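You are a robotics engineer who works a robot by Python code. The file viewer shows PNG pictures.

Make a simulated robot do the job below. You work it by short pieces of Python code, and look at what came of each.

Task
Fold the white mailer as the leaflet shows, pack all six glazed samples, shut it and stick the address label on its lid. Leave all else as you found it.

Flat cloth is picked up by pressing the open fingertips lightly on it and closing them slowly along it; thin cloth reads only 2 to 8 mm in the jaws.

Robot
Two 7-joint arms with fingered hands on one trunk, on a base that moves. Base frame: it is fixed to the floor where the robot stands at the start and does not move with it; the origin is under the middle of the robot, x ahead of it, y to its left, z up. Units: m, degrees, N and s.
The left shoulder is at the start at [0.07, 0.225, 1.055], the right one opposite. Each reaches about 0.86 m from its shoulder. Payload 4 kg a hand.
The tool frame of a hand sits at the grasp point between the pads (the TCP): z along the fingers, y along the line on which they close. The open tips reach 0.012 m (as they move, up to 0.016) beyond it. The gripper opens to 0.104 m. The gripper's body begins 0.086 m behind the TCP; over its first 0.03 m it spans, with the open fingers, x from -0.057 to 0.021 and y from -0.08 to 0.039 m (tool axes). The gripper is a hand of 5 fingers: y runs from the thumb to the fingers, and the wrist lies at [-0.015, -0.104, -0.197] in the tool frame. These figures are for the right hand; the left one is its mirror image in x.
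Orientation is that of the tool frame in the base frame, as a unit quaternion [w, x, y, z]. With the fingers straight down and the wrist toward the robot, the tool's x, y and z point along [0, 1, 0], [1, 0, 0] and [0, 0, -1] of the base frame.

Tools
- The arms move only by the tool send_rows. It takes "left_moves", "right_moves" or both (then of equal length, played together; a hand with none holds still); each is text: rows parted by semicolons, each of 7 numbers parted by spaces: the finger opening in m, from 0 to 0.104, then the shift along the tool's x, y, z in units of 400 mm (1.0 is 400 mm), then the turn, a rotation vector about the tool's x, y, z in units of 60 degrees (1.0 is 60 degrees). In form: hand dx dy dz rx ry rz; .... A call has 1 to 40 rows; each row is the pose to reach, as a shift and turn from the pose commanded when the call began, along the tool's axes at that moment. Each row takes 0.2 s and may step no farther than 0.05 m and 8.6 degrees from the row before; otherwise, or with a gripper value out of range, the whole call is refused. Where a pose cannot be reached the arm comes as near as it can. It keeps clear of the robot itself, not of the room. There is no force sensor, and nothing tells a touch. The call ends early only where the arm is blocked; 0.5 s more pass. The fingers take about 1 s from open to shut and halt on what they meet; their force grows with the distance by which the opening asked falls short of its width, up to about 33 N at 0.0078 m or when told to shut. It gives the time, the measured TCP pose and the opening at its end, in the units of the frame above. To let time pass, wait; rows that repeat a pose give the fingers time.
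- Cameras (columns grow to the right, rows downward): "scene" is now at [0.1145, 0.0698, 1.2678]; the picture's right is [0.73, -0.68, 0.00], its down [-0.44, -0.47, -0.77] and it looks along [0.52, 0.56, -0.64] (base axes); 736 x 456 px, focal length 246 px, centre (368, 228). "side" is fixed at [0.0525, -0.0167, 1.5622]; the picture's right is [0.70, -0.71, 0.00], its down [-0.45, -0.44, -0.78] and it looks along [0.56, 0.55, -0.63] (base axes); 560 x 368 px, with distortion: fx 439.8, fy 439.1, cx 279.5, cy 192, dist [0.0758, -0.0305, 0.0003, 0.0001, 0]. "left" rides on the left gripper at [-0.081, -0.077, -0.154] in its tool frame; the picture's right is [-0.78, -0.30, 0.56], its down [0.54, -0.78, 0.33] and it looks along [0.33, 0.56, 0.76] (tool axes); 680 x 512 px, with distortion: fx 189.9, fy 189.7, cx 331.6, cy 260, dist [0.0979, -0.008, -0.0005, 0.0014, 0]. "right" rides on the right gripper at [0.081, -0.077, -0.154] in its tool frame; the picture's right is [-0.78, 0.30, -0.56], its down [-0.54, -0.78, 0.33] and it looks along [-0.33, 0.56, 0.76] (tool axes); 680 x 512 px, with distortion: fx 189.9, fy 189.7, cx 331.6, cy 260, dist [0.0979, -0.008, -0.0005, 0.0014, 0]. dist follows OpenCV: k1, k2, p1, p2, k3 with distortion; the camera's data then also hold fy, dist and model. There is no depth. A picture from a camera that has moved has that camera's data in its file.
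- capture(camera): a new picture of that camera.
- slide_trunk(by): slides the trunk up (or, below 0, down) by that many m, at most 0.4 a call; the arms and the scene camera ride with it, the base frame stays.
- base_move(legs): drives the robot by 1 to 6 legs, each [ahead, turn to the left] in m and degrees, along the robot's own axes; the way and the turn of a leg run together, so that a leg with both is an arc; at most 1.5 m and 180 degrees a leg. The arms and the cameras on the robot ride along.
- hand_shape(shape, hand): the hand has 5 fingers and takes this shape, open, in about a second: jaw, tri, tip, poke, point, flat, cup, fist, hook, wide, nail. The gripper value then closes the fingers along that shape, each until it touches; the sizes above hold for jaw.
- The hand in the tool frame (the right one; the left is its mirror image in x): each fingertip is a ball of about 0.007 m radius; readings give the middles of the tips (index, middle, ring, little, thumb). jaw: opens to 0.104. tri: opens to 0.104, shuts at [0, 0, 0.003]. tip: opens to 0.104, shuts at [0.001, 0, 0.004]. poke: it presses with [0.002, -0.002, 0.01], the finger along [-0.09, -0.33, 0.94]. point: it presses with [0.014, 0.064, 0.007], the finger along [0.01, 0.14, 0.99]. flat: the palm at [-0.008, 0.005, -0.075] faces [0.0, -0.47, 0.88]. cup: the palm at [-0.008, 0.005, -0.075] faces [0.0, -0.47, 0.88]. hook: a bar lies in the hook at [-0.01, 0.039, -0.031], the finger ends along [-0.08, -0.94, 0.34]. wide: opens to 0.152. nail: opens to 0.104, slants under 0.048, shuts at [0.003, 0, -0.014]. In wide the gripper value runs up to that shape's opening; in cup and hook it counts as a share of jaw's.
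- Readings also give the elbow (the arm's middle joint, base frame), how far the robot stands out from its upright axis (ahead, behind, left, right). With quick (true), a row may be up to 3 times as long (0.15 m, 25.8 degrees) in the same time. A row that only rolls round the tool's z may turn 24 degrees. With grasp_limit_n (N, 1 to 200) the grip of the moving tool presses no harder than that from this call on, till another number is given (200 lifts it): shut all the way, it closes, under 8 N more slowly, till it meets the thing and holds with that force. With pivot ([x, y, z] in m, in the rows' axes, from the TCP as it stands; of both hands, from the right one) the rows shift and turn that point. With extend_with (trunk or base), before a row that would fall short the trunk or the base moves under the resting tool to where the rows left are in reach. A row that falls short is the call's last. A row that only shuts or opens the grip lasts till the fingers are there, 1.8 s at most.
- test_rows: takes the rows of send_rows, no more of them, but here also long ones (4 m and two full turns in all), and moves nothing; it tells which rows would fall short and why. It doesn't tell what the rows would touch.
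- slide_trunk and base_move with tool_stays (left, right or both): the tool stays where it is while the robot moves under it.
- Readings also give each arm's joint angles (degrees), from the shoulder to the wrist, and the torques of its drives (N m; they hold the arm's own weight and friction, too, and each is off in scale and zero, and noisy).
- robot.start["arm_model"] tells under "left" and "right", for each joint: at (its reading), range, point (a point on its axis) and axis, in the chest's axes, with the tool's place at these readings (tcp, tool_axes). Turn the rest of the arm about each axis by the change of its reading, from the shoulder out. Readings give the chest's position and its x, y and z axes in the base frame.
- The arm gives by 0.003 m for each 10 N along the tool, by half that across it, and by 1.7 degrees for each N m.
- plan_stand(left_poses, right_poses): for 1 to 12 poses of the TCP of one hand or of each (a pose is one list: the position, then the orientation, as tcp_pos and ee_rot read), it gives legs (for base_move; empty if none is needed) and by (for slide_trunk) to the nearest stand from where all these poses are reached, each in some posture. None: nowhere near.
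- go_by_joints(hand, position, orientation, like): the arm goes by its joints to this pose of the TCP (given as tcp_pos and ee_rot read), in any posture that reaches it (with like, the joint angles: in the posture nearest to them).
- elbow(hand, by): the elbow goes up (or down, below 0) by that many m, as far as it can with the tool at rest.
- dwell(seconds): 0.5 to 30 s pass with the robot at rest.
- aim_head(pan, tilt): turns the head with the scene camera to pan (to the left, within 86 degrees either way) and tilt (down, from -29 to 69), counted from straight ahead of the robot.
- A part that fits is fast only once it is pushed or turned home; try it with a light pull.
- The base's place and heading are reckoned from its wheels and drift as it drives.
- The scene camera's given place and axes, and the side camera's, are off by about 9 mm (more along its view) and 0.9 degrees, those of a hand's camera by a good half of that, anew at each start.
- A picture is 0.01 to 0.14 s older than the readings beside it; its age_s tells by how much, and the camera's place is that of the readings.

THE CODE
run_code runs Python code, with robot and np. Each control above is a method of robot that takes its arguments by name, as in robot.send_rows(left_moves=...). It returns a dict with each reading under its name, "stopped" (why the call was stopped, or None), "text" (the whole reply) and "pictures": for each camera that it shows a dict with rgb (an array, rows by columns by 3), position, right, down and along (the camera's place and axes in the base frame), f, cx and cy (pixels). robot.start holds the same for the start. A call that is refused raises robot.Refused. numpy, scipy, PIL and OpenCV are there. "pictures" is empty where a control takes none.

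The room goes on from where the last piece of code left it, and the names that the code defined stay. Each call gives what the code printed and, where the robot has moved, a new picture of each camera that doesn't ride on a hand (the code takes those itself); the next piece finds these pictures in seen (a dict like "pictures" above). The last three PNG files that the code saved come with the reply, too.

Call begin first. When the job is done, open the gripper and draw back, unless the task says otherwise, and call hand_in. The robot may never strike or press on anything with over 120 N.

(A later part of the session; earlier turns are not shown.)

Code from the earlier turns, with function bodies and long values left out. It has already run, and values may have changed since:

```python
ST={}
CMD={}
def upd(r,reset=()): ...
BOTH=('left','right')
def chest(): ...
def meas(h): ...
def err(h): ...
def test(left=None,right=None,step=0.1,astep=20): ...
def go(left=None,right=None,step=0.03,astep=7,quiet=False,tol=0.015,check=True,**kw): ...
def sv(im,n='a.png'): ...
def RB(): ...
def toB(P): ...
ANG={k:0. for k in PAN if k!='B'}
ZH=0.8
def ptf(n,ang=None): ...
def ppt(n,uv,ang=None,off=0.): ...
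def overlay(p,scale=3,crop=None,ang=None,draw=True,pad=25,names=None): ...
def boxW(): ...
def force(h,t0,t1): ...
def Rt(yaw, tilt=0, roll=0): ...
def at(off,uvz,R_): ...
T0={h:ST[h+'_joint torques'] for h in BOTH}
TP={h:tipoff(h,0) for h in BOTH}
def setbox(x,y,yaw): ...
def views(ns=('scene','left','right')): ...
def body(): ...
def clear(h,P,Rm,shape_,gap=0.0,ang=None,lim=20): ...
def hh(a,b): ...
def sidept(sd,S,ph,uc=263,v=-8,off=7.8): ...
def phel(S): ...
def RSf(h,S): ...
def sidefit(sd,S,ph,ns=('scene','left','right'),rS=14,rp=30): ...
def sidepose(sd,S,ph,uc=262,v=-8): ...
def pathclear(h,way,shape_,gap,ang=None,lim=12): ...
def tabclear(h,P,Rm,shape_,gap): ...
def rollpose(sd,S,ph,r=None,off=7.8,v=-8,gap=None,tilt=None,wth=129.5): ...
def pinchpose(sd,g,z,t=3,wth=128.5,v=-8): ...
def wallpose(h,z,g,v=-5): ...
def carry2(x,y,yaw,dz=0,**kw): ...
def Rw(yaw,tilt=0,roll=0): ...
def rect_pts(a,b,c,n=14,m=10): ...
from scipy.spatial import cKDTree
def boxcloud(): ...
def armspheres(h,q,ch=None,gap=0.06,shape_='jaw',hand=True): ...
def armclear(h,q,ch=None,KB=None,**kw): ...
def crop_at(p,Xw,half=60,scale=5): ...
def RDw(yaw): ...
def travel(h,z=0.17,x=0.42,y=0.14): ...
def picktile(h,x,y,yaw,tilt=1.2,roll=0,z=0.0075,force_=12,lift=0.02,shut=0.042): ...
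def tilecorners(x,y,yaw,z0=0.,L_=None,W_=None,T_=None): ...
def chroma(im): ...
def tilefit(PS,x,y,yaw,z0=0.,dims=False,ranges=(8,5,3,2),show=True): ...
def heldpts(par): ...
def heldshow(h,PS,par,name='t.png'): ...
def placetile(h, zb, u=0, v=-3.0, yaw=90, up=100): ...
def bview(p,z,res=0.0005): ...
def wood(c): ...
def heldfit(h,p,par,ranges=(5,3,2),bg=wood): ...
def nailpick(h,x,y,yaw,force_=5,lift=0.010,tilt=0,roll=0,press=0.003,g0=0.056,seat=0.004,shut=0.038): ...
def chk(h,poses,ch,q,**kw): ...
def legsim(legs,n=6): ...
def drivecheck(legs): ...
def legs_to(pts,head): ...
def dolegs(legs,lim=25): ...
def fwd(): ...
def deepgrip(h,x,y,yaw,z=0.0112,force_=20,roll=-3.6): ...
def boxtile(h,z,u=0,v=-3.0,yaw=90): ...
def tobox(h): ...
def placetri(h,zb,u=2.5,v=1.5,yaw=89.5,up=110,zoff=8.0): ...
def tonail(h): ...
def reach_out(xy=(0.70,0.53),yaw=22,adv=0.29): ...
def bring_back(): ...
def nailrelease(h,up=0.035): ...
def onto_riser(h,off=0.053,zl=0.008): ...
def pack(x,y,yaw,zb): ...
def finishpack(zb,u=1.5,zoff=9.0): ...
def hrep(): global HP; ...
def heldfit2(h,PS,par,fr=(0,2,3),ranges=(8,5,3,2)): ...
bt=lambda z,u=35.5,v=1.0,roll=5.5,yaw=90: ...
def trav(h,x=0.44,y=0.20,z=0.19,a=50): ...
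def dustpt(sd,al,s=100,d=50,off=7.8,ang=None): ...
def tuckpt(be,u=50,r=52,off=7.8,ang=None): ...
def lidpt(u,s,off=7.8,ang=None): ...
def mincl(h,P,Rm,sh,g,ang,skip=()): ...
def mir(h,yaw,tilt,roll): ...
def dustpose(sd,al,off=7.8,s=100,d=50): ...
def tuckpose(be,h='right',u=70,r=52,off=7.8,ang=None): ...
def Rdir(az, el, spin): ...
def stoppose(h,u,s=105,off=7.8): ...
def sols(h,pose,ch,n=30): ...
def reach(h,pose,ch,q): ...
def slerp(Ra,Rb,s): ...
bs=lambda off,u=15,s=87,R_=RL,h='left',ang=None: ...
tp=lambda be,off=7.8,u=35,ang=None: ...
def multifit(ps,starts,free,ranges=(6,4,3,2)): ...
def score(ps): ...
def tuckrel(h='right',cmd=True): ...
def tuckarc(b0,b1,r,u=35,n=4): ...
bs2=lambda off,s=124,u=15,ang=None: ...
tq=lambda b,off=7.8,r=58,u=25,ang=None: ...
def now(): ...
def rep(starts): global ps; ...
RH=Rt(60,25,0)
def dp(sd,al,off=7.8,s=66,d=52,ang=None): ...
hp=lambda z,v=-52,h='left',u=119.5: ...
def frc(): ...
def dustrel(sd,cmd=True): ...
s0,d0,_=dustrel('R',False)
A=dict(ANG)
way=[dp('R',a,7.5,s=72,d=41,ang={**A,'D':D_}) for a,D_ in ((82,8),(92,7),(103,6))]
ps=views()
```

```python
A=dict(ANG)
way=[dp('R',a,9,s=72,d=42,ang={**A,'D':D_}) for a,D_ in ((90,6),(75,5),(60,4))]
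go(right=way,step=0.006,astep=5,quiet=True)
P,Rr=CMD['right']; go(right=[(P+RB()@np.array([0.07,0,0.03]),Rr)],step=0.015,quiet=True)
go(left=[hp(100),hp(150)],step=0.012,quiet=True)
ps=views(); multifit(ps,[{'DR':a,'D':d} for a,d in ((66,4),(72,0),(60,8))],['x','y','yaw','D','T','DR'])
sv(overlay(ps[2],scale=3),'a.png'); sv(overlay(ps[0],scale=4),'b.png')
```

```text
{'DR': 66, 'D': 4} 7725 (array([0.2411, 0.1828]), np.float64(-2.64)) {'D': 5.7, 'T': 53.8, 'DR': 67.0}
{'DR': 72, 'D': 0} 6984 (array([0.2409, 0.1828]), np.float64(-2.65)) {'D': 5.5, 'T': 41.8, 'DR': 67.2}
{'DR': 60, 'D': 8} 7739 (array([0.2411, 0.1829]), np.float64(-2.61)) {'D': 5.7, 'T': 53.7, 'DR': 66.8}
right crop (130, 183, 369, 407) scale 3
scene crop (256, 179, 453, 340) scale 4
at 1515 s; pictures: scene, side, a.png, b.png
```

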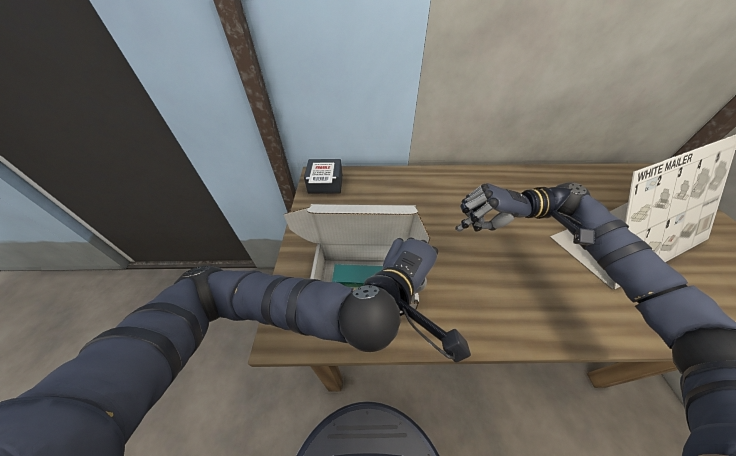

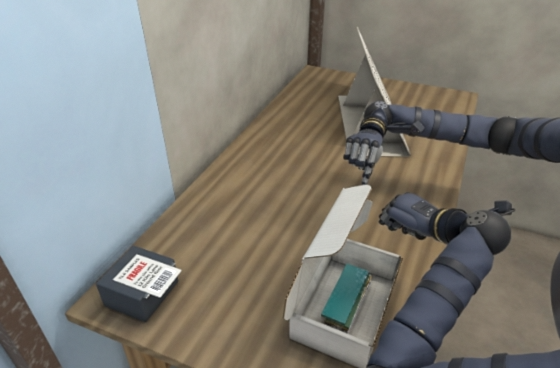

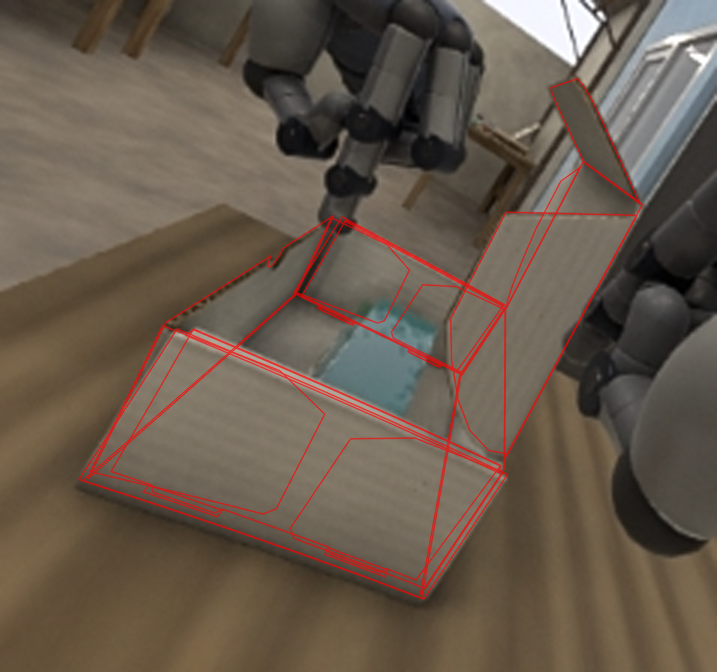

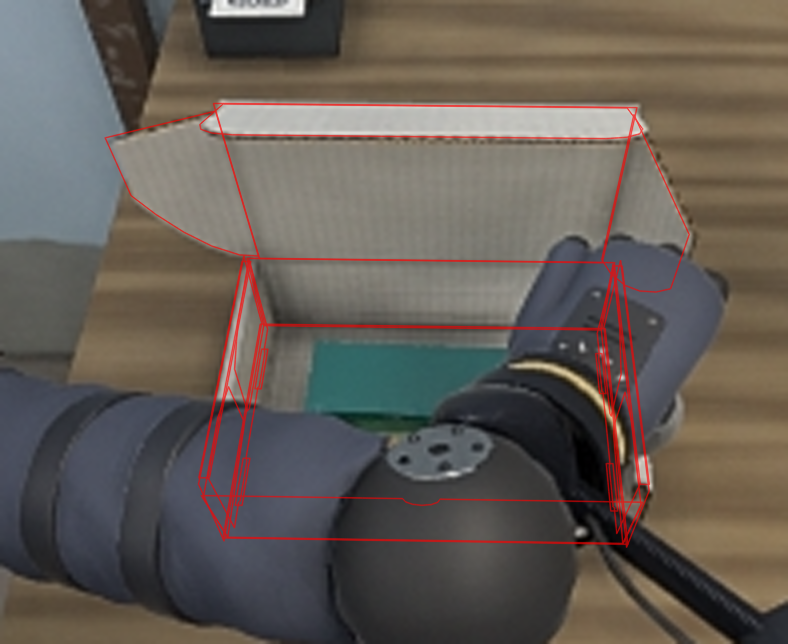

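```python
ANG['DR']=66.; KB=cKDTree(boxcloud()); chn=chest(); qL=np.array(ST['left_joint angles']); qR=np.array(ST['right_joint angles'])
p0=dp('L',0,28)
wayL=[at(TP['left'],(20,-60,160),Rt(35,25,0)),at(TP['left'],(-120,-60,160),Rt(10,30,0)),at(TP['left'],(-240,-20,170),Rt(0,35,0)),at(TP['left'],(-240,110,170),p0[1]),p0]
print(pathclear('left',wayL,'poke',0,lim=30))
arc=[dp('L',a) for a in (0,30,60,102)]
Q=chk('left',[tuple(CMD['left'])]+wayL+arc,chn,qL,shape_='poke',gap=0); test(left=wayL+arc)
wayR=[at(TP['right'],(180,-60,170),Rt(160,35,0)),at(TP['right'],(30,-60,160),Rt(140,25,0)),hp(135,h='right',u=118.3),hp(92,h='right',u=118.3)]
print(pathclear('right',wayR,'poke',0,lim=30))
Q=chk('right',[tuple(CMD['right'])]+wayR,chn,qR,shape_='poke',gap=0); test(right=wayR)
```

```text
{'body-T': 19, 'rest-T': 23, 'index-DL': 19}
 reached 37 of 37
   [ 55.  12. -82. 130.   3. -90.  66.] {'stand': (413, 'upper'), 'box': (37, 'rest'), 'wall': (561, 'rest'), 'table': 134} elbow [-0.03  0.07  0.19]
   [ 63.  47. -79. 139.  31. -47.  46.] {'stand': (386, 'rest'), 'box': (26, 'body'), 'wall': (552, 'rest'), 'table': 220} elbow [-0.21  0.02  0.26]
   [ 71.  74. -86. 123. 140. -34. -71.] {'stand': (367, 'rest'), 'box': (46, 'rest'), 'wall': (535, 'body'), 'table': 209} elbow [-0.29 -0.09  0.34]
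   [ 68.  74. -80.  95. 158. -68. -94.] {'stand': (330, 'rest'), 'box': (85, 'rest'), 'wall': (476, 'body')} elbow [-0.29 -0.09  0.33]
   [  75.   34.  -81.   30.  160. -107.  -93.] {'stand': (202, 'rest'), 'box': (67, 'index'), 'wall': (295, 'body')} elbow [-0.15  0.08  0.3 ]
   [ 71.  37. -81.  48. 160. -90. -91.] {'stand': (187, 'body'), 'box': (19, 'index'), 'wall': (309, 'body'), 'table': 195} elbow [-0.16  0.07  0.28]
   [ 70.  41. -81.  57. 160. -86. -90.] {'stand': (201, 'body'), 'box': (0, 'index'), 'wall': (329, 'body'), 'table': 195} elbow [-0.18  0.05  0.28]
   [ 65.  49. -78.  71. 162. -77. -94.] {'stand': (231, 'body'), 'box': (-6, 'rest'), 'wall': (373, 'body'), 'table': 192} elbow [-0.22  0.02  0.28]
   [ 56.  54. -71.  81. 162. -69. -98.] {'stand': (255, 'body'), 'box': (-2, 'rest'), 'wall': (412, 'body'), 'table': 142} elbow [-0.24 -0.01  0.26]
   [  45.   54.  -62.   90.  162.  -59. -103.] {'stand': (271, 'body'), 'box': (-2, 'rest'), 'wall': (449, 'body'), 'table': 128} elbow [-0.24 -0.04  0.23]
every row is in reach
left fingertips at the last pose, as now bent (base frame): [[0.448, 0.227, 0.919], [0.405, 0.222, 0.946], [0.391, 0.233, 0.948], [0.38, 0.242, 0.951], [0.415, 0.21, 0.943]]
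{'body-T': 29, 'index-FL': 9, 'index-SL': 7, 'index-PL': 7, 'index-IL': 7, 'index-F': 29, 'thumb-F': 30}
 reached 7 of 17
   [ 39.  52. -35.  81. 145. -80. -81.] {'stand': (110, 'body'), 'box': (72, 'index'), 'wall': (432, 'body'), 'table': 163} elbow [ 0.72 -0.06  0.21]
   [  8.  85. -26. 129. 146. -27. -77.] {'stand': (261, 'body'), 'box': (69, 'rest'), 'wall': (559, 'rest'), 'table': 209} elbow [ 0.79 -0.19  0.34]
right hand would fall short: row 4, 5, 6, 7 (row 4: joint 4 at its end (1 is at the shoulder); short by 0.018 m and 3.0 degrees; the last pose is in reach with the trunk moved by 0.05 m; with extend_with the robot looks for a place from which the rows are in reach)
right fingertips at the last pose, as now bent (base frame): [[0.46, 0.157, 0.875], [0.487, 0.149, 0.919], [0.502, 0.157, 0.924], [0.514, 0.164, 0.93], [0.475, 0.14, 0.914]]
at 1515 s; pictures: scene, side
```

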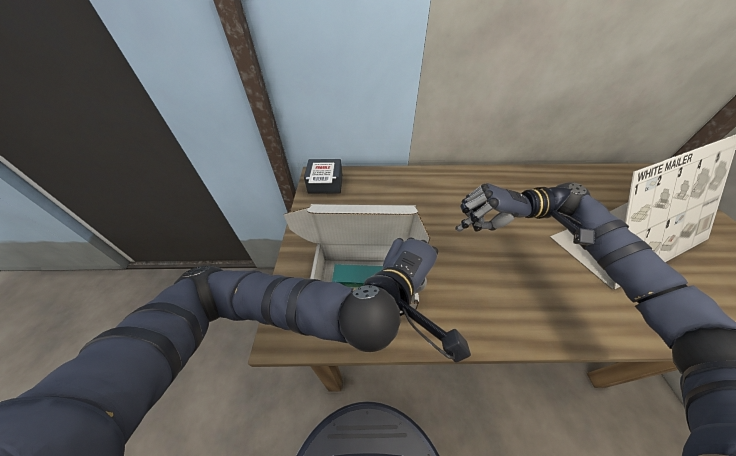

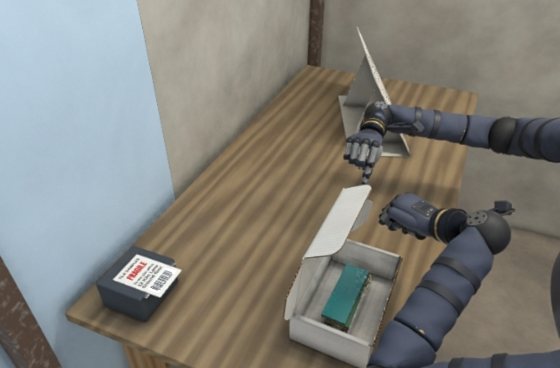

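```python
RHR=Rt(124,25,0)
hp=lambda z,v=-52,h='left',u=119.5: at(TP[h],(u if h=='left' else -u,v,z),RH if h=='left' else RHR)
wayR=[at(TP['right'],(190,-60,150),Rt(172,40,0)),at(TP['right'],(30,-62,135),Rt(162,35,0)),at(TP['right'],(-70,-58,130),Rt(145,28,0)),hp(125,h='right',u=118.3),hp(92,h='right',u=118.3)]
print(pathclear('right',wayR,'poke',0,lim=30))
Q=chk('right',[tuple(CMD['right'])]+wayR,chn,qR,shape_='poke',gap=0); test(right=wayR)
print(clear('right',*hp(82,h='right'),'poke',0,{'DL':102,'D':10},lim=30),[hh((*dp('L',a),'poke',0),(*hp(82,h='right'),'poke',0)) for a in (60,102)])
```

```text
{'rest-DR': 21, 'index-SL': 7, 'index-PL': 7, 'index-IL': 7, 'index-FL': 9, 'index-F': 29, 'thumb-F': 30}
 reached 21 of 21
   [ 39.  52. -35.  81. 145. -80. -81.] {'stand': (110, 'body'), 'box': (72, 'index'), 'wall': (432, 'body'), 'table': 163} elbow [ 0.72 -0.06  0.21]
   [ 10.  75. -26. 117. 148. -47. -87.] {'stand': (209, 'body'), 'box': (69, 'rest'), 'wall': (553, 'body'), 'table': 177} elbow [ 0.78 -0.18  0.28]
   [ 40.  57. -62. 131.  71. -22. -11.] {'stand': (275, 'fore'), 'box': (36, 'body'), 'wall': (553, 'rest'), 'table': 173} elbow [ 0.74 -0.08  0.23]
   [ 31.  25. -57. 133.  20. -61.  26.] {'stand': (298, 'upper'), 'box': (41, 'body'), 'wall': (550, 'rest'), 'table': 60} elbow [ 0.59 -0.04  0.11]
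   [ 27.   4. -64. 126. -10. -83.  38.] {'stand': (369, 'rest'), 'box': (40, 'index'), 'wall': (553, 'rest'), 'table': 26} elbow [ 0.48 -0.05  0.08]
   [ 24.   7. -66. 123. -13. -77.  40.] {'stand': (361, 'rest'), 'box': (7, 'index'), 'wall': (553, 'rest'), 'table': 61} elbow [ 0.49 -0.06  0.07]
right hand would fall short: row 5, 6, 7, 8 (row 5: the arm would meet the other arm; short by 0.062 m and 11.0 degrees; the last pose is in reach with the trunk moved by 0.05 m; with extend_with the robot looks for a place from which the rows are in reach)
right fingertips at the last pose, as now bent (base frame): [[0.46, 0.157, 0.875], [0.487, 0.151, 0.919], [0.502, 0.16, 0.925], [0.513, 0.168, 0.93], [0.476, 0.141, 0.914]]
{'body-DL': 29, 'index-F': 25, 'index-FL': 0, 'index-SL': -3, 'index-PL': -3, 'index-IL': -2, 'rest-DL': 22, 'rest-PL': 29, 'rest-IL': 29, 'thumb-F': 20, 'thumb-FL': 25, 'thumb-SL': 25, 'thumb-PL': 24, 'thumb-IL': 24} [(53, 'index', 'rest'), (32, 'index', 'rest')]
at 1515 s; pictures: scene, side
```

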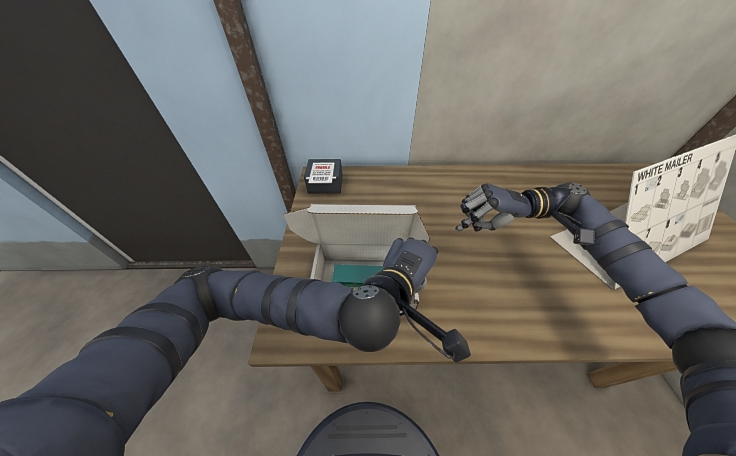

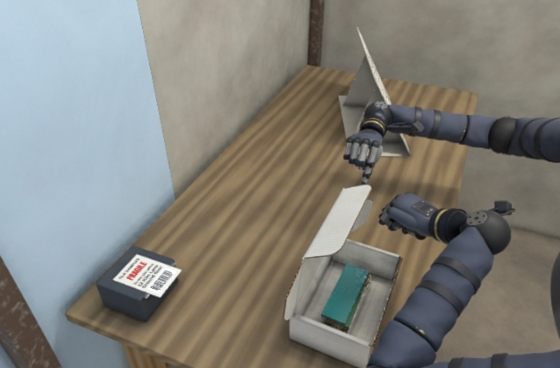

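```python
wayL=[at(TP['left'],(20,-62,140),Rt(35,25,0)),at(TP['left'],(-120,-62,140),Rt(10,30,0)),at(TP['left'],(-240,-20,160),Rt(0,35,0)),at(TP['left'],(-220,105,160),p0[1]),p0]
print(pathclear('left',wayL,'poke',0,lim=30))
go(left=wayL[:3],step=0.025); now()
go(left=wayL[3:],step=0.025); now()
go(right=wayR[:2],step=0.025); now()
```

```text
{'body-T': 30, 'index-DL': 19}
left err mm [-1.3  0.1  0.5] deg [ 0.3 -0.2  0.1] gap 0.0 q [64.9, 73.5, -78.0, 94.5, 157.3, -68.1, -95.8]
left {'stand': (326, 'rest'), 'box': (82, 'rest'), 'wall': (476, 'body')} elbow [-0.29 -0.09  0.33]
right {'stand': (109, 'body'), 'box': (74, 'index'), 'wall': (433, 'body'), 'table': 168} elbow [ 0.72 -0.06  0.22]
left err mm [ 0.2  0.5 -0.7] deg [ 0.  -0.1  0. ] gap 0.0 q [62.6, 34.5, -59.4, 49.1, 144.0, -93.4, -83.9]
left {'stand': (187, 'body'), 'box': (20, 'index'), 'wall': (308, 'body'), 'table': 197} elbow [-0.15  0.06  0.25]
right {'stand': (110, 'body'), 'box': (73, 'index'), 'wall': (433, 'body'), 'table': 167} elbow [ 0.72 -0.06  0.22]
right err mm [ 1.2 -0.3  1.2] deg [-0.1 -0.2 -0.1] gap 0.0 q [37.0, 56.8, -58.7, 131.7, 71.4, -24.1, -11.8]
left {'stand': (187, 'body'), 'box': (19, 'index'), 'wall': (310, 'body'), 'table': 195} elbow [-0.15  0.06  0.25]
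right {'stand': (278, 'upper'), 'box': (36, 'body'), 'wall': (555, 'rest'), 'table': 175} elbow [ 0.74 -0.08  0.22]
at 1524 s; pictures: scene, side
```

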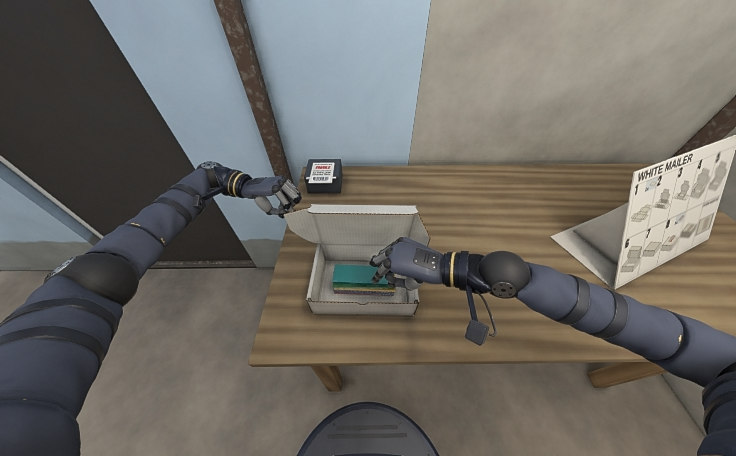

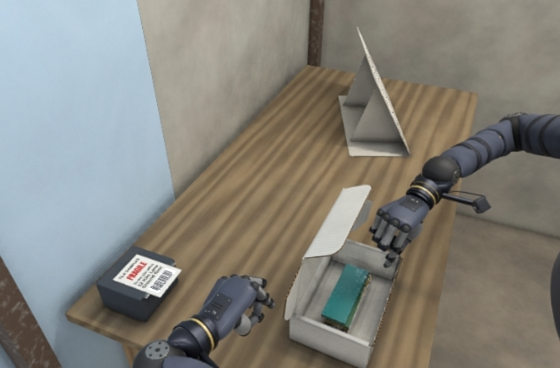

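```python
r=robot.elbow(hand='right',by=0.08); upd(r); now(); print(ST['right_joint angles'],err('right'))
Q=chk('right',[tuple(CMD['right'])]+wayR[2:],chest(),np.array(ST['right_joint angles']),shape_='poke',gap=0)
go(right=wayR[2:3],step=0.02); now()
if armclear('right',ST['right_joint angles'],shape_='poke',gap=0)['table']>70:
    go(right=wayR[3:4],step=0.02); now()
ps=views(); multifit(ps,[{},{'dv':2}],['x','y','yaw','D','T','DR','DL','SL'])
print(ppt('PL',[(-199.3,-52)]))
sv(overlay(ps[1],scale=3),'a.png'); sv(overlay(ps[2],scale=2),'b.png')
```

```text
left {'stand': (187, 'body'), 'box': (20, 'index'), 'wall': (309, 'body'), 'table': 196} elbow [-0.15  0.06  0.25]
right {'stand': (268, 'fore'), 'box': (35, 'body'), 'wall': (553, 'rest'), 'table': 175} elbow [ 0.75 -0.05  0.3 ]
[66.5, 61.0, -92.1, 131.7, 51.2, -9.3, 15.7] (array([ 0.0014, -0.0006,  0.0007]), array([-0.0536, -0.0026, -0.0807]))
 reached 13 of 13
   [ 66.  61. -92. 132.  51.  -9.  16.] {'stand': (268, 'fore'), 'box': (36, 'body'), 'wall': (553, 'rest'), 'table': 174} elbow [ 0.75 -0.05  0.3 ]
   [ 44.  31. -70. 133.  17. -57.  41.] {'stand': (258, 'upper'), 'box': (41, 'body'), 'wall': (550, 'rest'), 'table': 109} elbow [0.62 0.   0.16]
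   [ 39.   9. -73. 126.  -5. -85.  52.] {'stand': (346, 'upper'), 'box': (40, 'index'), 'wall': (553, 'rest'), 'table': 65} elbow [0.5  0.01 0.12]
   [ 37.  11. -75. 124.  -9. -80.  54.] {'stand': (342, 'upper'), 'box': (7, 'index'), 'wall': (553, 'rest'), 'table': 56} elbow [ 0.51 -0.01  0.11]
right err mm [ 1.  -0.3 -0.1] deg [-0.1 -0.1 -0.4] gap 0.0 q [45.0, 31.3, -71.1, 133.2, 16.3, -56.6, 42.4]
left {'stand': (186, 'body'), 'box': (20, 'index'), 'wall': (308, 'body'), 'table': 196} elbow [-0.15  0.06  0.25]
right {'stand': (255, 'upper'), 'box': (42, 'body'), 'wall': (551, 'rest'), 'table': 115} elbow [0.62 0.01 0.16]
right err mm [ 1.9 -1.2 -0.1] deg [-0.   0.  -0.2] gap 0.0 q [39.9, 9.7, -73.5, 126.4, -5.2, -85.2, 52.6]
left {'stand': (186, 'body'), 'box': (20, 'index'), 'wall': (308, 'body'), 'table': 196} elbow [-0.15  0.06  0.25]
right {'stand': (343, 'upper'), 'box': (40, 'index'), 'wall': (553, 'rest'), 'table': 68} elbow [0.51 0.01 0.12]
{} 10037 (array([0.2423, 0.185 ]), np.float64(-2.61)) {'D': 6.4, 'T': 52.8, 'DR': 66.1, 'DL': 3.6, 'SL': 89.1}
{'dv': 2} 10038 (array([0.2423, 0.185 ]), np.float64(-2.61)) {'D': 6.4, 'T': 52.8, 'DR': 66.1, 'DL': 3.6, 'SL': 89.2}
[[-118.8066  -52.       76.8327]]
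left crop (306, 125, 549, 390) scale 3
right crop (216, 185, 680, 512) scale 2
at 1528 s; pictures: scene, side, a.png, b.png
```

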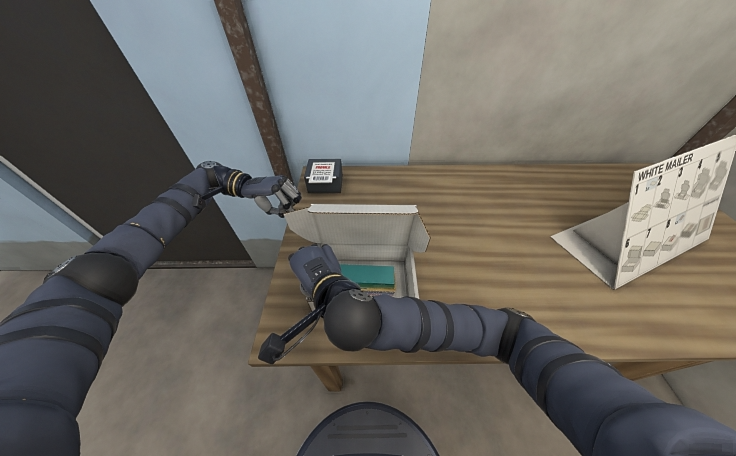

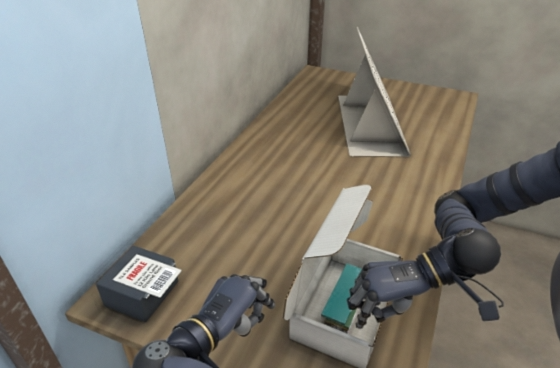

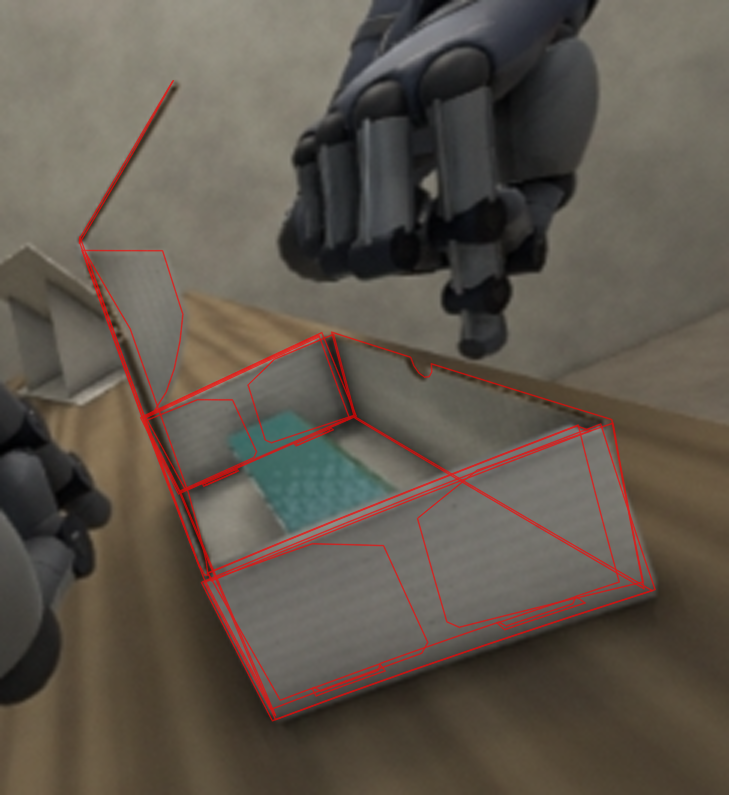

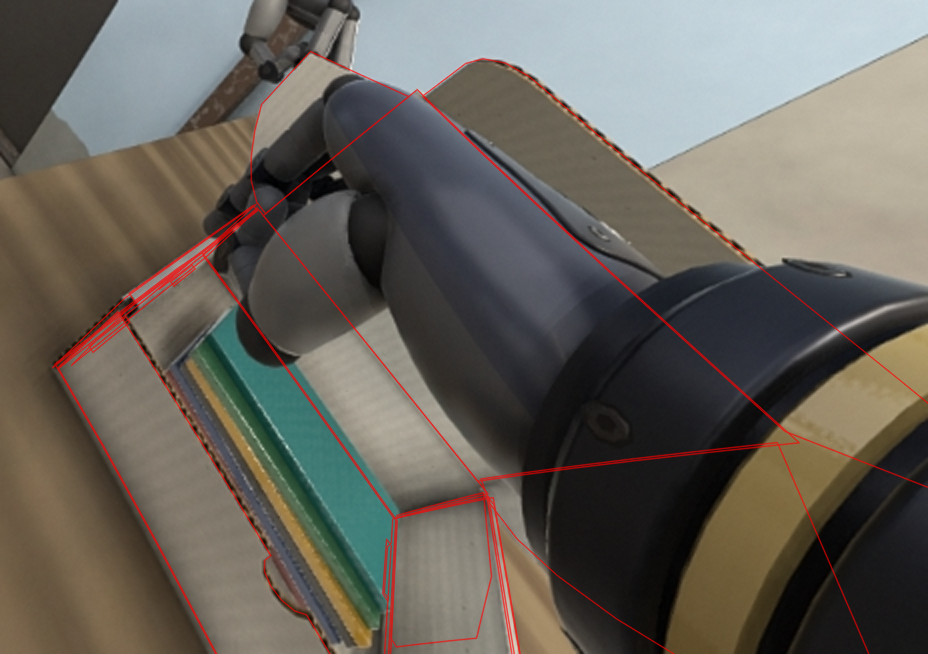

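```python
for h in BOTH: TP[h]=np.array(ST[h+'_fingertips'][0])
ANG['DL']=0.
go(right=[hp(92,h='right',u=119.5)],step=0.012,quiet=True)
for h in BOTH: T0[h]=ST[h+'_joint torques']
go(right=[hp(76.5,h='right',u=119.5)],step=0.003,quiet=True); frc(); now()
Fz=force('right',T0['right'],ST['right_joint torques'])[2]
if Fz>5:
    A=dict(ANG)
    way=[dp('L',0,9,d=55,ang=A)]+[dp('L',a,7.8,d=d,ang={**A,'D':D_}) for a,d,D_ in ((6,55,10),(14,54,13),(24,53,14),(35,52,14))]
    go(left=way,step=0.005,astep=4,quiet=True); frc()
    ps=views(); multifit(ps,[{'DL':a,'D':d} for a,d in ((35,13),(28,18),(20,22))],['x','y','yaw','D','T','DL','DR'])
    print(dustrel('L'),dustrel('L',False))
    sv(overlay(ps[1],scale=3),'a.png'); sv(overlay(ps[0],scale=4),'b.png')
```

```text
left F [-0.5  0.1  0.4] tip [-161.    96.9  145.9] err [0.3 1.1 0.6]
right F [-3.2  3.7  6.6] tip [-117.6  -52.    80.4] err [ 1.9 -0.1  3.8]
left {'stand': (186, 'body'), 'box': (18, 'index'), 'wall': (309, 'body'), 'table': 195} elbow [-0.15  0.06  0.25]
right {'stand': (337, 'upper'), 'box': (-2, 'index'), 'wall': (553, 'rest'), 'table': 57} elbow [ 0.52 -0.01  0.11]
left F [3.1 6.7 2.6] tip [-158.6   40.2  134.2] err [-1.1  0.3 -0.3]
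right F [-2.8  1.7  7.3] tip [-117.9  -52.2   80.1] err [ 1.6 -0.2  3.6]
{'DL': 35, 'D': 13} 8281 (array([0.2431, 0.1846]), np.float64(-2.61)) {'D': 14.3, 'T': 53.3, 'DL': 32.7, 'DR': 67.8}
{'DL': 28, 'D': 18} 8235 (array([0.2431, 0.1846]), np.float64(-2.59)) {'D': 14.3, 'T': 53.6, 'DL': 32.8, 'DR': 67.8}
{'DL': 20, 'D': 22} 5861 (array([0.243, 0.185]), np.float64(-2.42)) {'D': 26.2, 'T': 45.5, 'DL': 18.5, 'DR': 51.4}
[66.  52.6 -6.7] [65.6 53.4 -7.5]
left crop (276, 145, 519, 405) scale 3
scene crop (258, 186, 453, 339) scale 4
at 1534 s; pictures: scene, side, a.png, b.png
```

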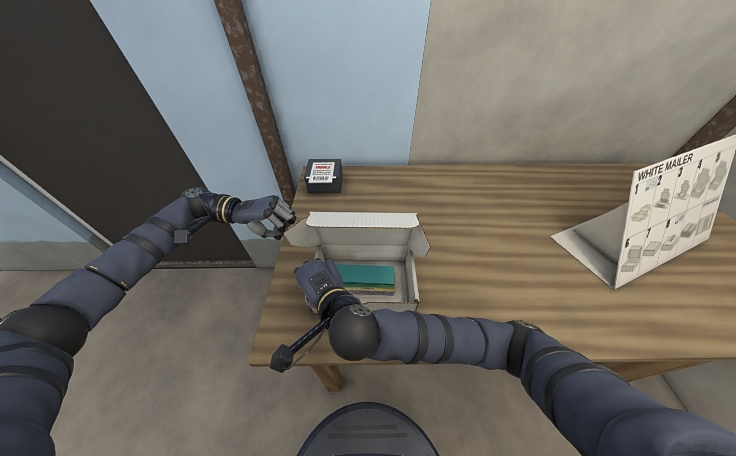

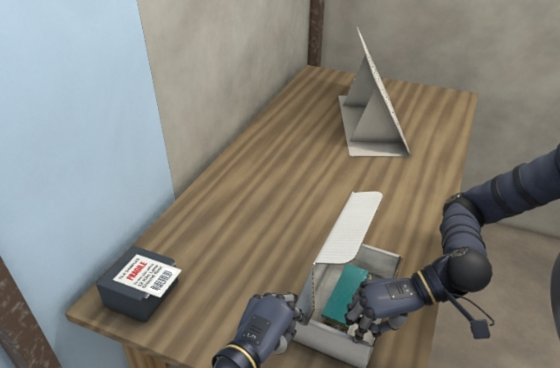

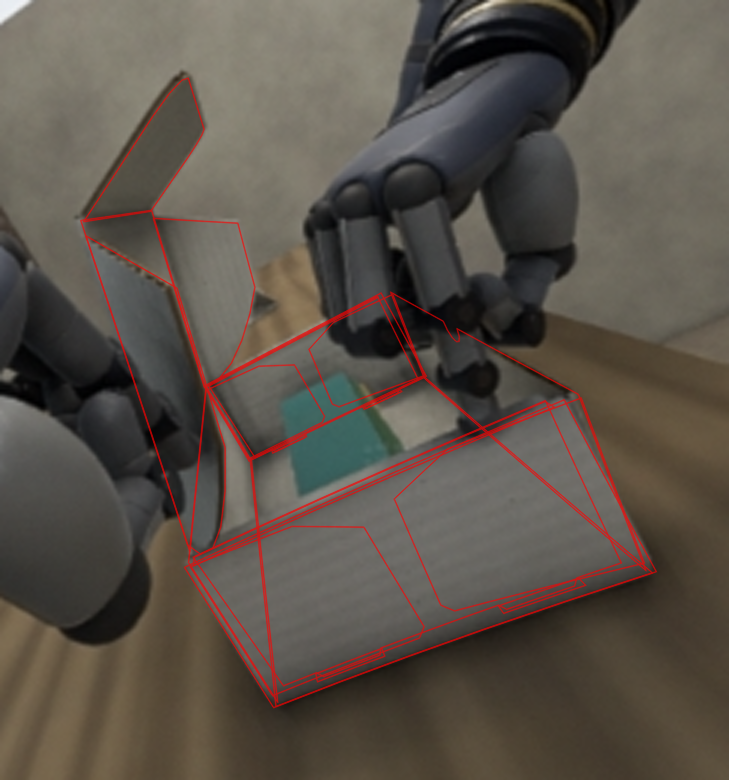

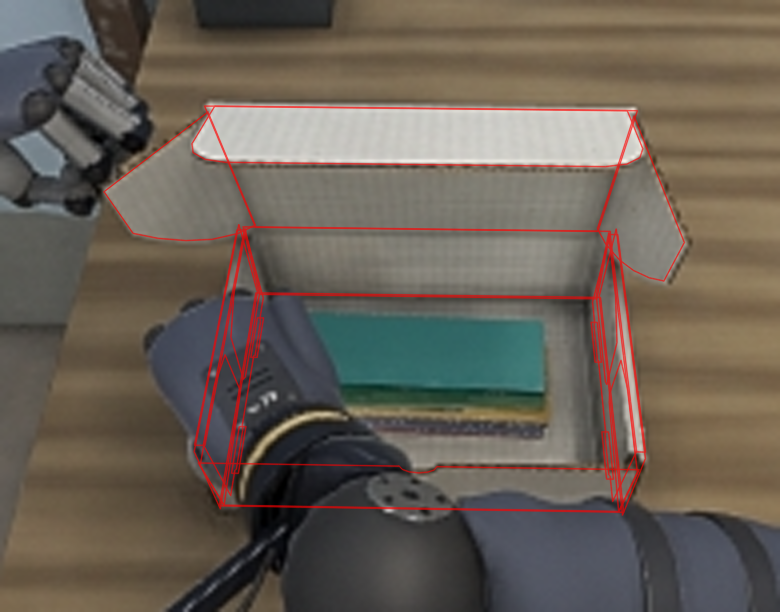

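```python
go(right=[hp(75,h='right',u=120)],step=0.003,quiet=True)
A=dict(ANG)
way=[dp('L',a,7.5,s=66,d=d,ang={**A,'D':D_}) for a,d,D_ in ((44,51,13),(55,50,12),(66,49.5,10),(77,49,9))]
go(left=way,step=0.005,astep=4,quiet=True); frc()
ps=views(); multifit(ps,[{'DL':a,'D':d} for a,d in ((75,10),(68,14))],['x','y','yaw','D','T','DL','DR'])
print(dustrel('L'),dustrel('L',False))
if abs(boxW()[1]+2.6)<3:
    A=dict(ANG)
    way=[dp('L',a,7.5,s=67,d=d,ang={**A,'D':D_}) for a,d,D_ in ((86,49.5,8),(94,49.5,7),(102,49.5,7))]
    go(left=way,step=0.004,astep=4,quiet=True); frc()
    ps=views(); multifit(ps,[{'DL':a,'D':d} for a,d in ((100,7),(94,10))],['x','y','yaw','D','T','DL','DR'])
    print(dustrel('L'),dustrel('L',False))
sv(overlay(ps[1],scale=3),'a.png'); sv(overlay(ps[0],scale=4),'b.png')
```

```text
left F [4.7 8.4 3.3] tip [-130.9   24.6  136.1] err [-2.   1.8  0.6]
right F [-4.6  5.8  9.9] tip [-118.9  -51.1   81. ] err [1.4 0.6 5.3]
{'DL': 75, 'D': 10} 7943 (array([0.2431, 0.1849]), np.float64(-2.63)) {'D': 9.3, 'T': 52.2, 'DL': 78.3, 'DR': 67.6}
{'DL': 68, 'D': 14} 7907 (array([0.2431, 0.1849]), np.float64(-2.61)) {'D': 9.3, 'T': 52.6, 'DL': 78.3, 'DR': 67.5}
[66.3 48.8 -8.6] [ 66.6  47.3 -11. ]
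left F [ 6.5 10.1  3.3] tip [-109.2   20.3  137.2] err [-1.5 -0.5 -0.8]
right F [-6.5  7.6  9.7] tip [-118.9  -51.2   81.1] err [1.4 0.8 5.4]
{'DL': 100, 'D': 7} 7528 (array([0.2429, 0.183 ]), np.float64(-2.65)) {'D': 7.1, 'T': 52.8, 'DL': 103.0, 'DR': 67.6}
{'DL': 94, 'D': 10} 7398 (array([0.2429, 0.183 ]), np.float64(-2.66)) {'D': 7.1, 'T': 52.9, 'DL': 91.2, 'DR': 67.7}
[66.9 47.4 -7.8] [66.2 47.7 -9.4]
left crop (235, 161, 595, 471) scale 3
scene crop (280, 180, 453, 340) scale 4
at 1539 s; pictures: scene, side, a.png, b.png
```

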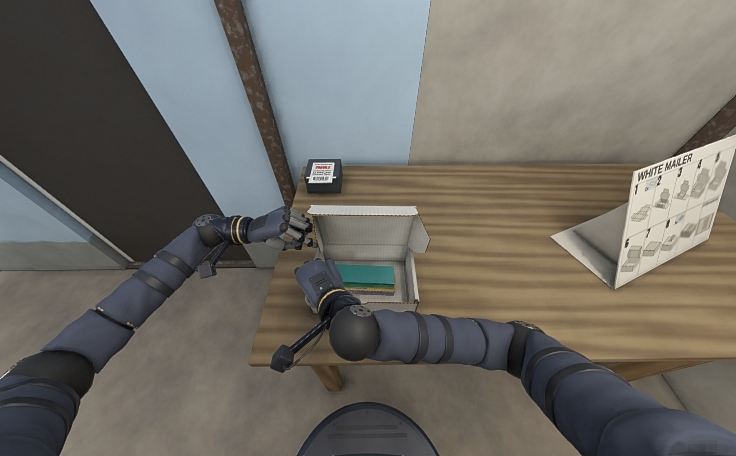

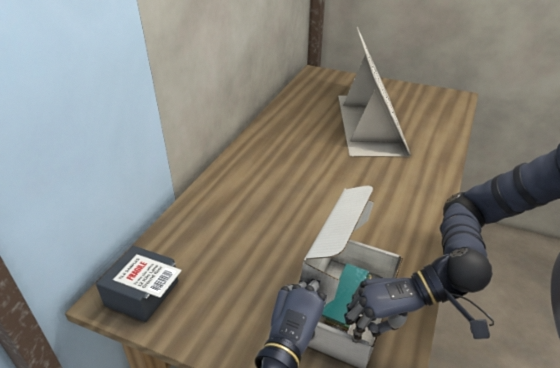

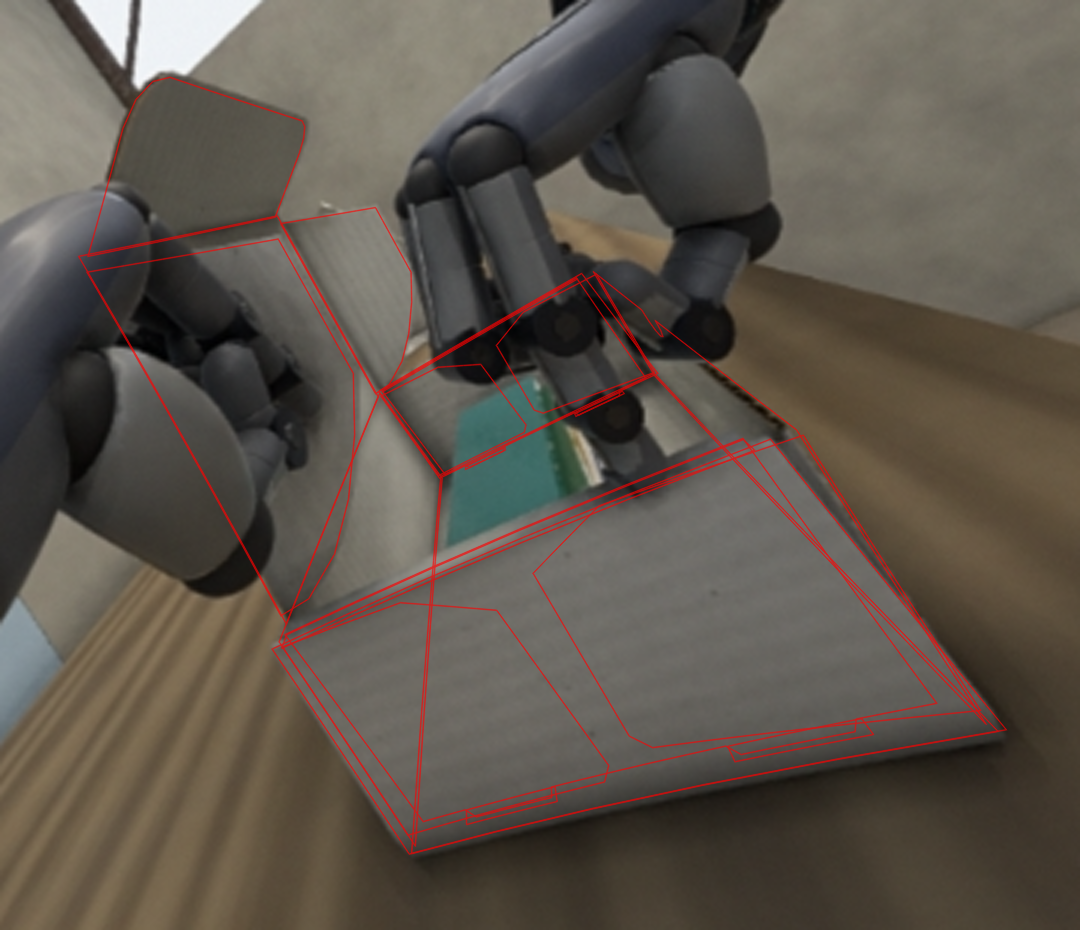

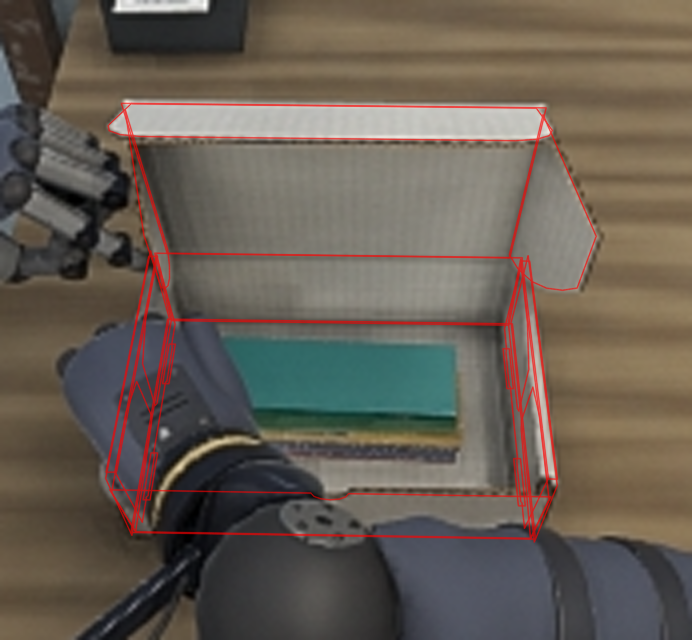

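```python
A=dict(ANG)
way=[dp('L',a,9,s=67,d=50,ang={**A,'D':D_}) for a,D_ in ((90,7),(75,6),(60,5))]
go(left=way,step=0.006,astep=5,quiet=True)
P,Rr=CMD['left']; go(left=[(P+RB()@np.array([-0.04,0,0.03]),Rr)],step=0.015,quiet=True)
go(right=[hp(100,h='right'),hp(128,h='right')],step=0.012,quiet=True)
ANG['DL']=68.
def cp(sd,th,al=92,s=100,d=38,off=7.8,tilt=54,roll=-2):
    h='left' if sd=='L' else 'right'
    return at(TP[h],dustpt(sd,al,s,d,off,{'D':th+90-ANG['K']}),mir(h,180,tilt,roll))
wayR=[at(TP['right'],(-70,-60,130),Rt(145,28,0)),at(TP['right'],(30,-62,135),Rt(162,35,0)),at(TP['right'],(190,-60,150),Rt(172,40,0)),cp('R',6,66,off=35)]
print(pathclear('right',wayR,'poke',0,lim=30)); KB=cKDTree(boxcloud())
Q=chk('right',[tuple(CMD['right'])]+wayR+[cp('R',t) for t in (7,30,52)],chest(),np.array(ST['right_joint angles']),shape_='poke',gap=0)
Q=chk('left',[tuple(CMD['left'])]+[cp('L',t) for t in (7,30,52)],chest(),np.array(ST['left_joint angles']),shape_='poke',gap=0)
for t in (7,30,52): print(t,clear('right',*cp('R',t),'poke',0,{'D':t,'DR':92,'DL':92},lim=25))
```

```text
{'rest-DR': 19, 'index-DR': 25}
 reached 29 of 29
   [ 40.  10. -74. 127.  -5. -86.  53.] {'stand': (343, 'upper'), 'box': (35, 'rest'), 'wall': (554, 'rest'), 'table': 70} elbow [0.5  0.01 0.12]
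   [ 44.  31. -71. 134.  16. -57.  42.] {'stand': (257, 'upper'), 'box': (40, 'body'), 'wall': (554, 'rest'), 'table': 112} elbow [0.62 0.   0.16]
   [ 64.  61. -90. 132.  53. -10.  13.] {'stand': (270, 'fore'), 'box': (34, 'body'), 'wall': (555, 'rest'), 'table': 173} elbow [ 0.75 -0.05  0.29]
   [ 116.   79. -145.  117.    3.   42.   62.] {'stand': (208, 'body'), 'box': (70, 'rest'), 'wall': (554, 'body'), 'table': 177} elbow [ 0.79 -0.13  0.39]
   [  97.   56. -131.   90.   27.   64.   49.] {'stand': (154, 'fore'), 'box': (28, 'index'), 'wall': (444, 'body'), 'table': 163} elbow [ 0.73 -0.01  0.38]
   [  96.   55. -129.   97.   29.   56.   45.] {'stand': (188, 'fore'), 'box': (-2, 'index'), 'wall': (461, 'body'), 'table': 160} elbow [ 0.73 -0.01  0.38]
   [  93.   58. -130.  101.   28.   54.   40.] {'stand': (200, 'fore'), 'box': (-7, 'rest'), 'wall': (494, 'body'), 'table': 133} elbow [ 0.74 -0.02  0.37]
   [  88.   58. -130.  101.   29.   55.   34.] {'stand': (203, 'fore'), 'box': (-1, 'rest'), 'wall': (513, 'body'), 'table': 97} elbow [ 0.74 -0.02  0.35]
 reached 13 of 13
   [ 40.  49. -37.  80. 143. -81. -82.] {'stand': (269, 'rest'), 'box': (48, 'index'), 'wall': (406, 'body'), 'table': 226} elbow [-0.22 -0.03  0.21]
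   [ 33.  46. -35.  91. 143. -66. -85.] {'stand': (275, 'body'), 'box': (-3, 'index'), 'wall': (439, 'body'), 'table': 162} elbow [-0.21 -0.05  0.18]
   [ 26.  49. -34.  96. 144. -64. -89.] {'stand': (296, 'body'), 'box': (-7, 'rest'), 'wall': (472, 'body'), 'table': 135} elbow [-0.22 -0.08  0.17]
   [ 20.  49. -34.  96. 144. -64. -94.] {'stand': (305, 'body'), 'box': (-1, 'rest'), 'wall': (491, 'body'), 'table': 99} elbow [-0.22 -0.1   0.16]
7 {'index-DR': -1, 'rest-D': 21, 'rest-DR': 17, 'rest-T': 21}
30 {'index-DR': -1, 'rest-D': 14, 'rest-DR': 13, 'rest-T': 20}
52 {'index-D': 23, 'index-DR': -1, 'index-SR': 23, 'index-PR': 22, 'index-IR': 22, 'rest-D': 14, 'rest-DR': 14}
at 1544 s; pictures: scene, side
```

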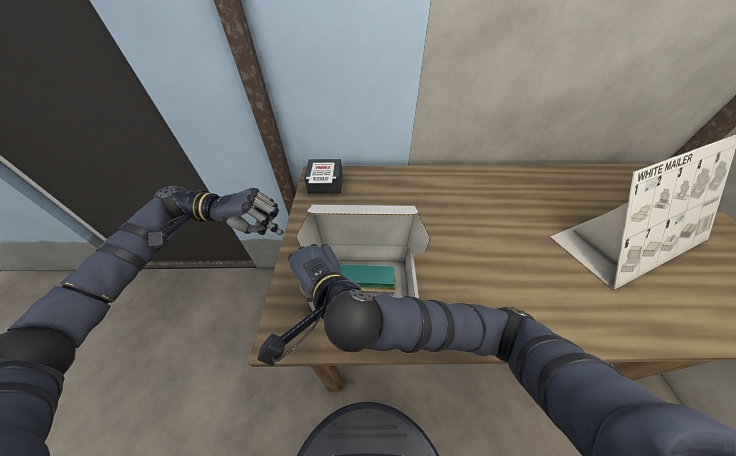

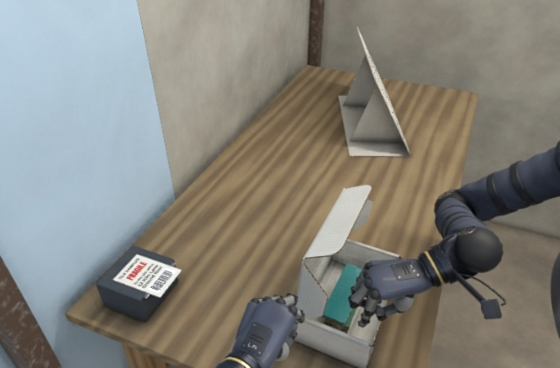

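```python
wayR[2]=at(TP['right'],(200,-62,150),Rt(172,40,0))
go(right=wayR[:2],step=0.02); go(right=wayR[2:],step=0.02); go(left=[cp('L',6,68,off=35)],step=0.02); now()
ps=views(); multifit(ps,[{},{'D':3},{'T':57}],['x','y','yaw','D','T','DL','DR'])
sv(overlay(ps[0],scale=4),'a.png'); sv(np.hstack([ps[1]['rgb'],ps[2]['rgb']]),'b.png')
```

```text
right err mm [0.1 0.3 0.9] deg [-0.   0.2 -0.2] gap 0.0 q [63.2, 61.6, -89.2, 132.0, 53.4, -9.9, 12.2]
right err mm [ 0.5 -1.4  0.2] deg [-0.2 -0.1  0.1] gap 0.0 q [89.3, 59.4, -118.2, 89.4, 18.5, 61.7, 55.1]
left err mm [ 0.8  1.5 -0.9] deg [-0.1  0.1 -0.2] gap 0.0 q [36.6, 47.1, -34.9, 83.0, 145.2, -73.0, -86.3]
left {'stand': (264, 'rest'), 'box': (29, 'index'), 'wall': (417, 'body'), 'table': 218} elbow [-0.22 -0.04  0.19]
right {'stand': (153, 'fore'), 'box': (28, 'index'), 'wall': (444, 'body'), 'table': 163} elbow [ 0.74 -0.03  0.36]
{} 12193 (array([0.2426, 0.1849]), np.float64(-3.03)) {'D': 6.9, 'T': 52.5, 'DL': 68.3, 'DR': 66.7}
{'D': 3} 11780 (array([0.2426, 0.185 ]), np.float64(-2.97)) {'D': 6.9, 'T': 39.9, 'DL': 68.2, 'DR': 66.9}
{'T': 57} 12183 (array([0.2426, 0.1848]), np.float64(-3.07)) {'D': 6.9, 'T': 52.5, 'DL': 68.3, 'DR': 66.6}
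scene crop (271, 178, 454, 339) scale 4
at 1552 s; pictures: scene, side, a.png, b.png
```

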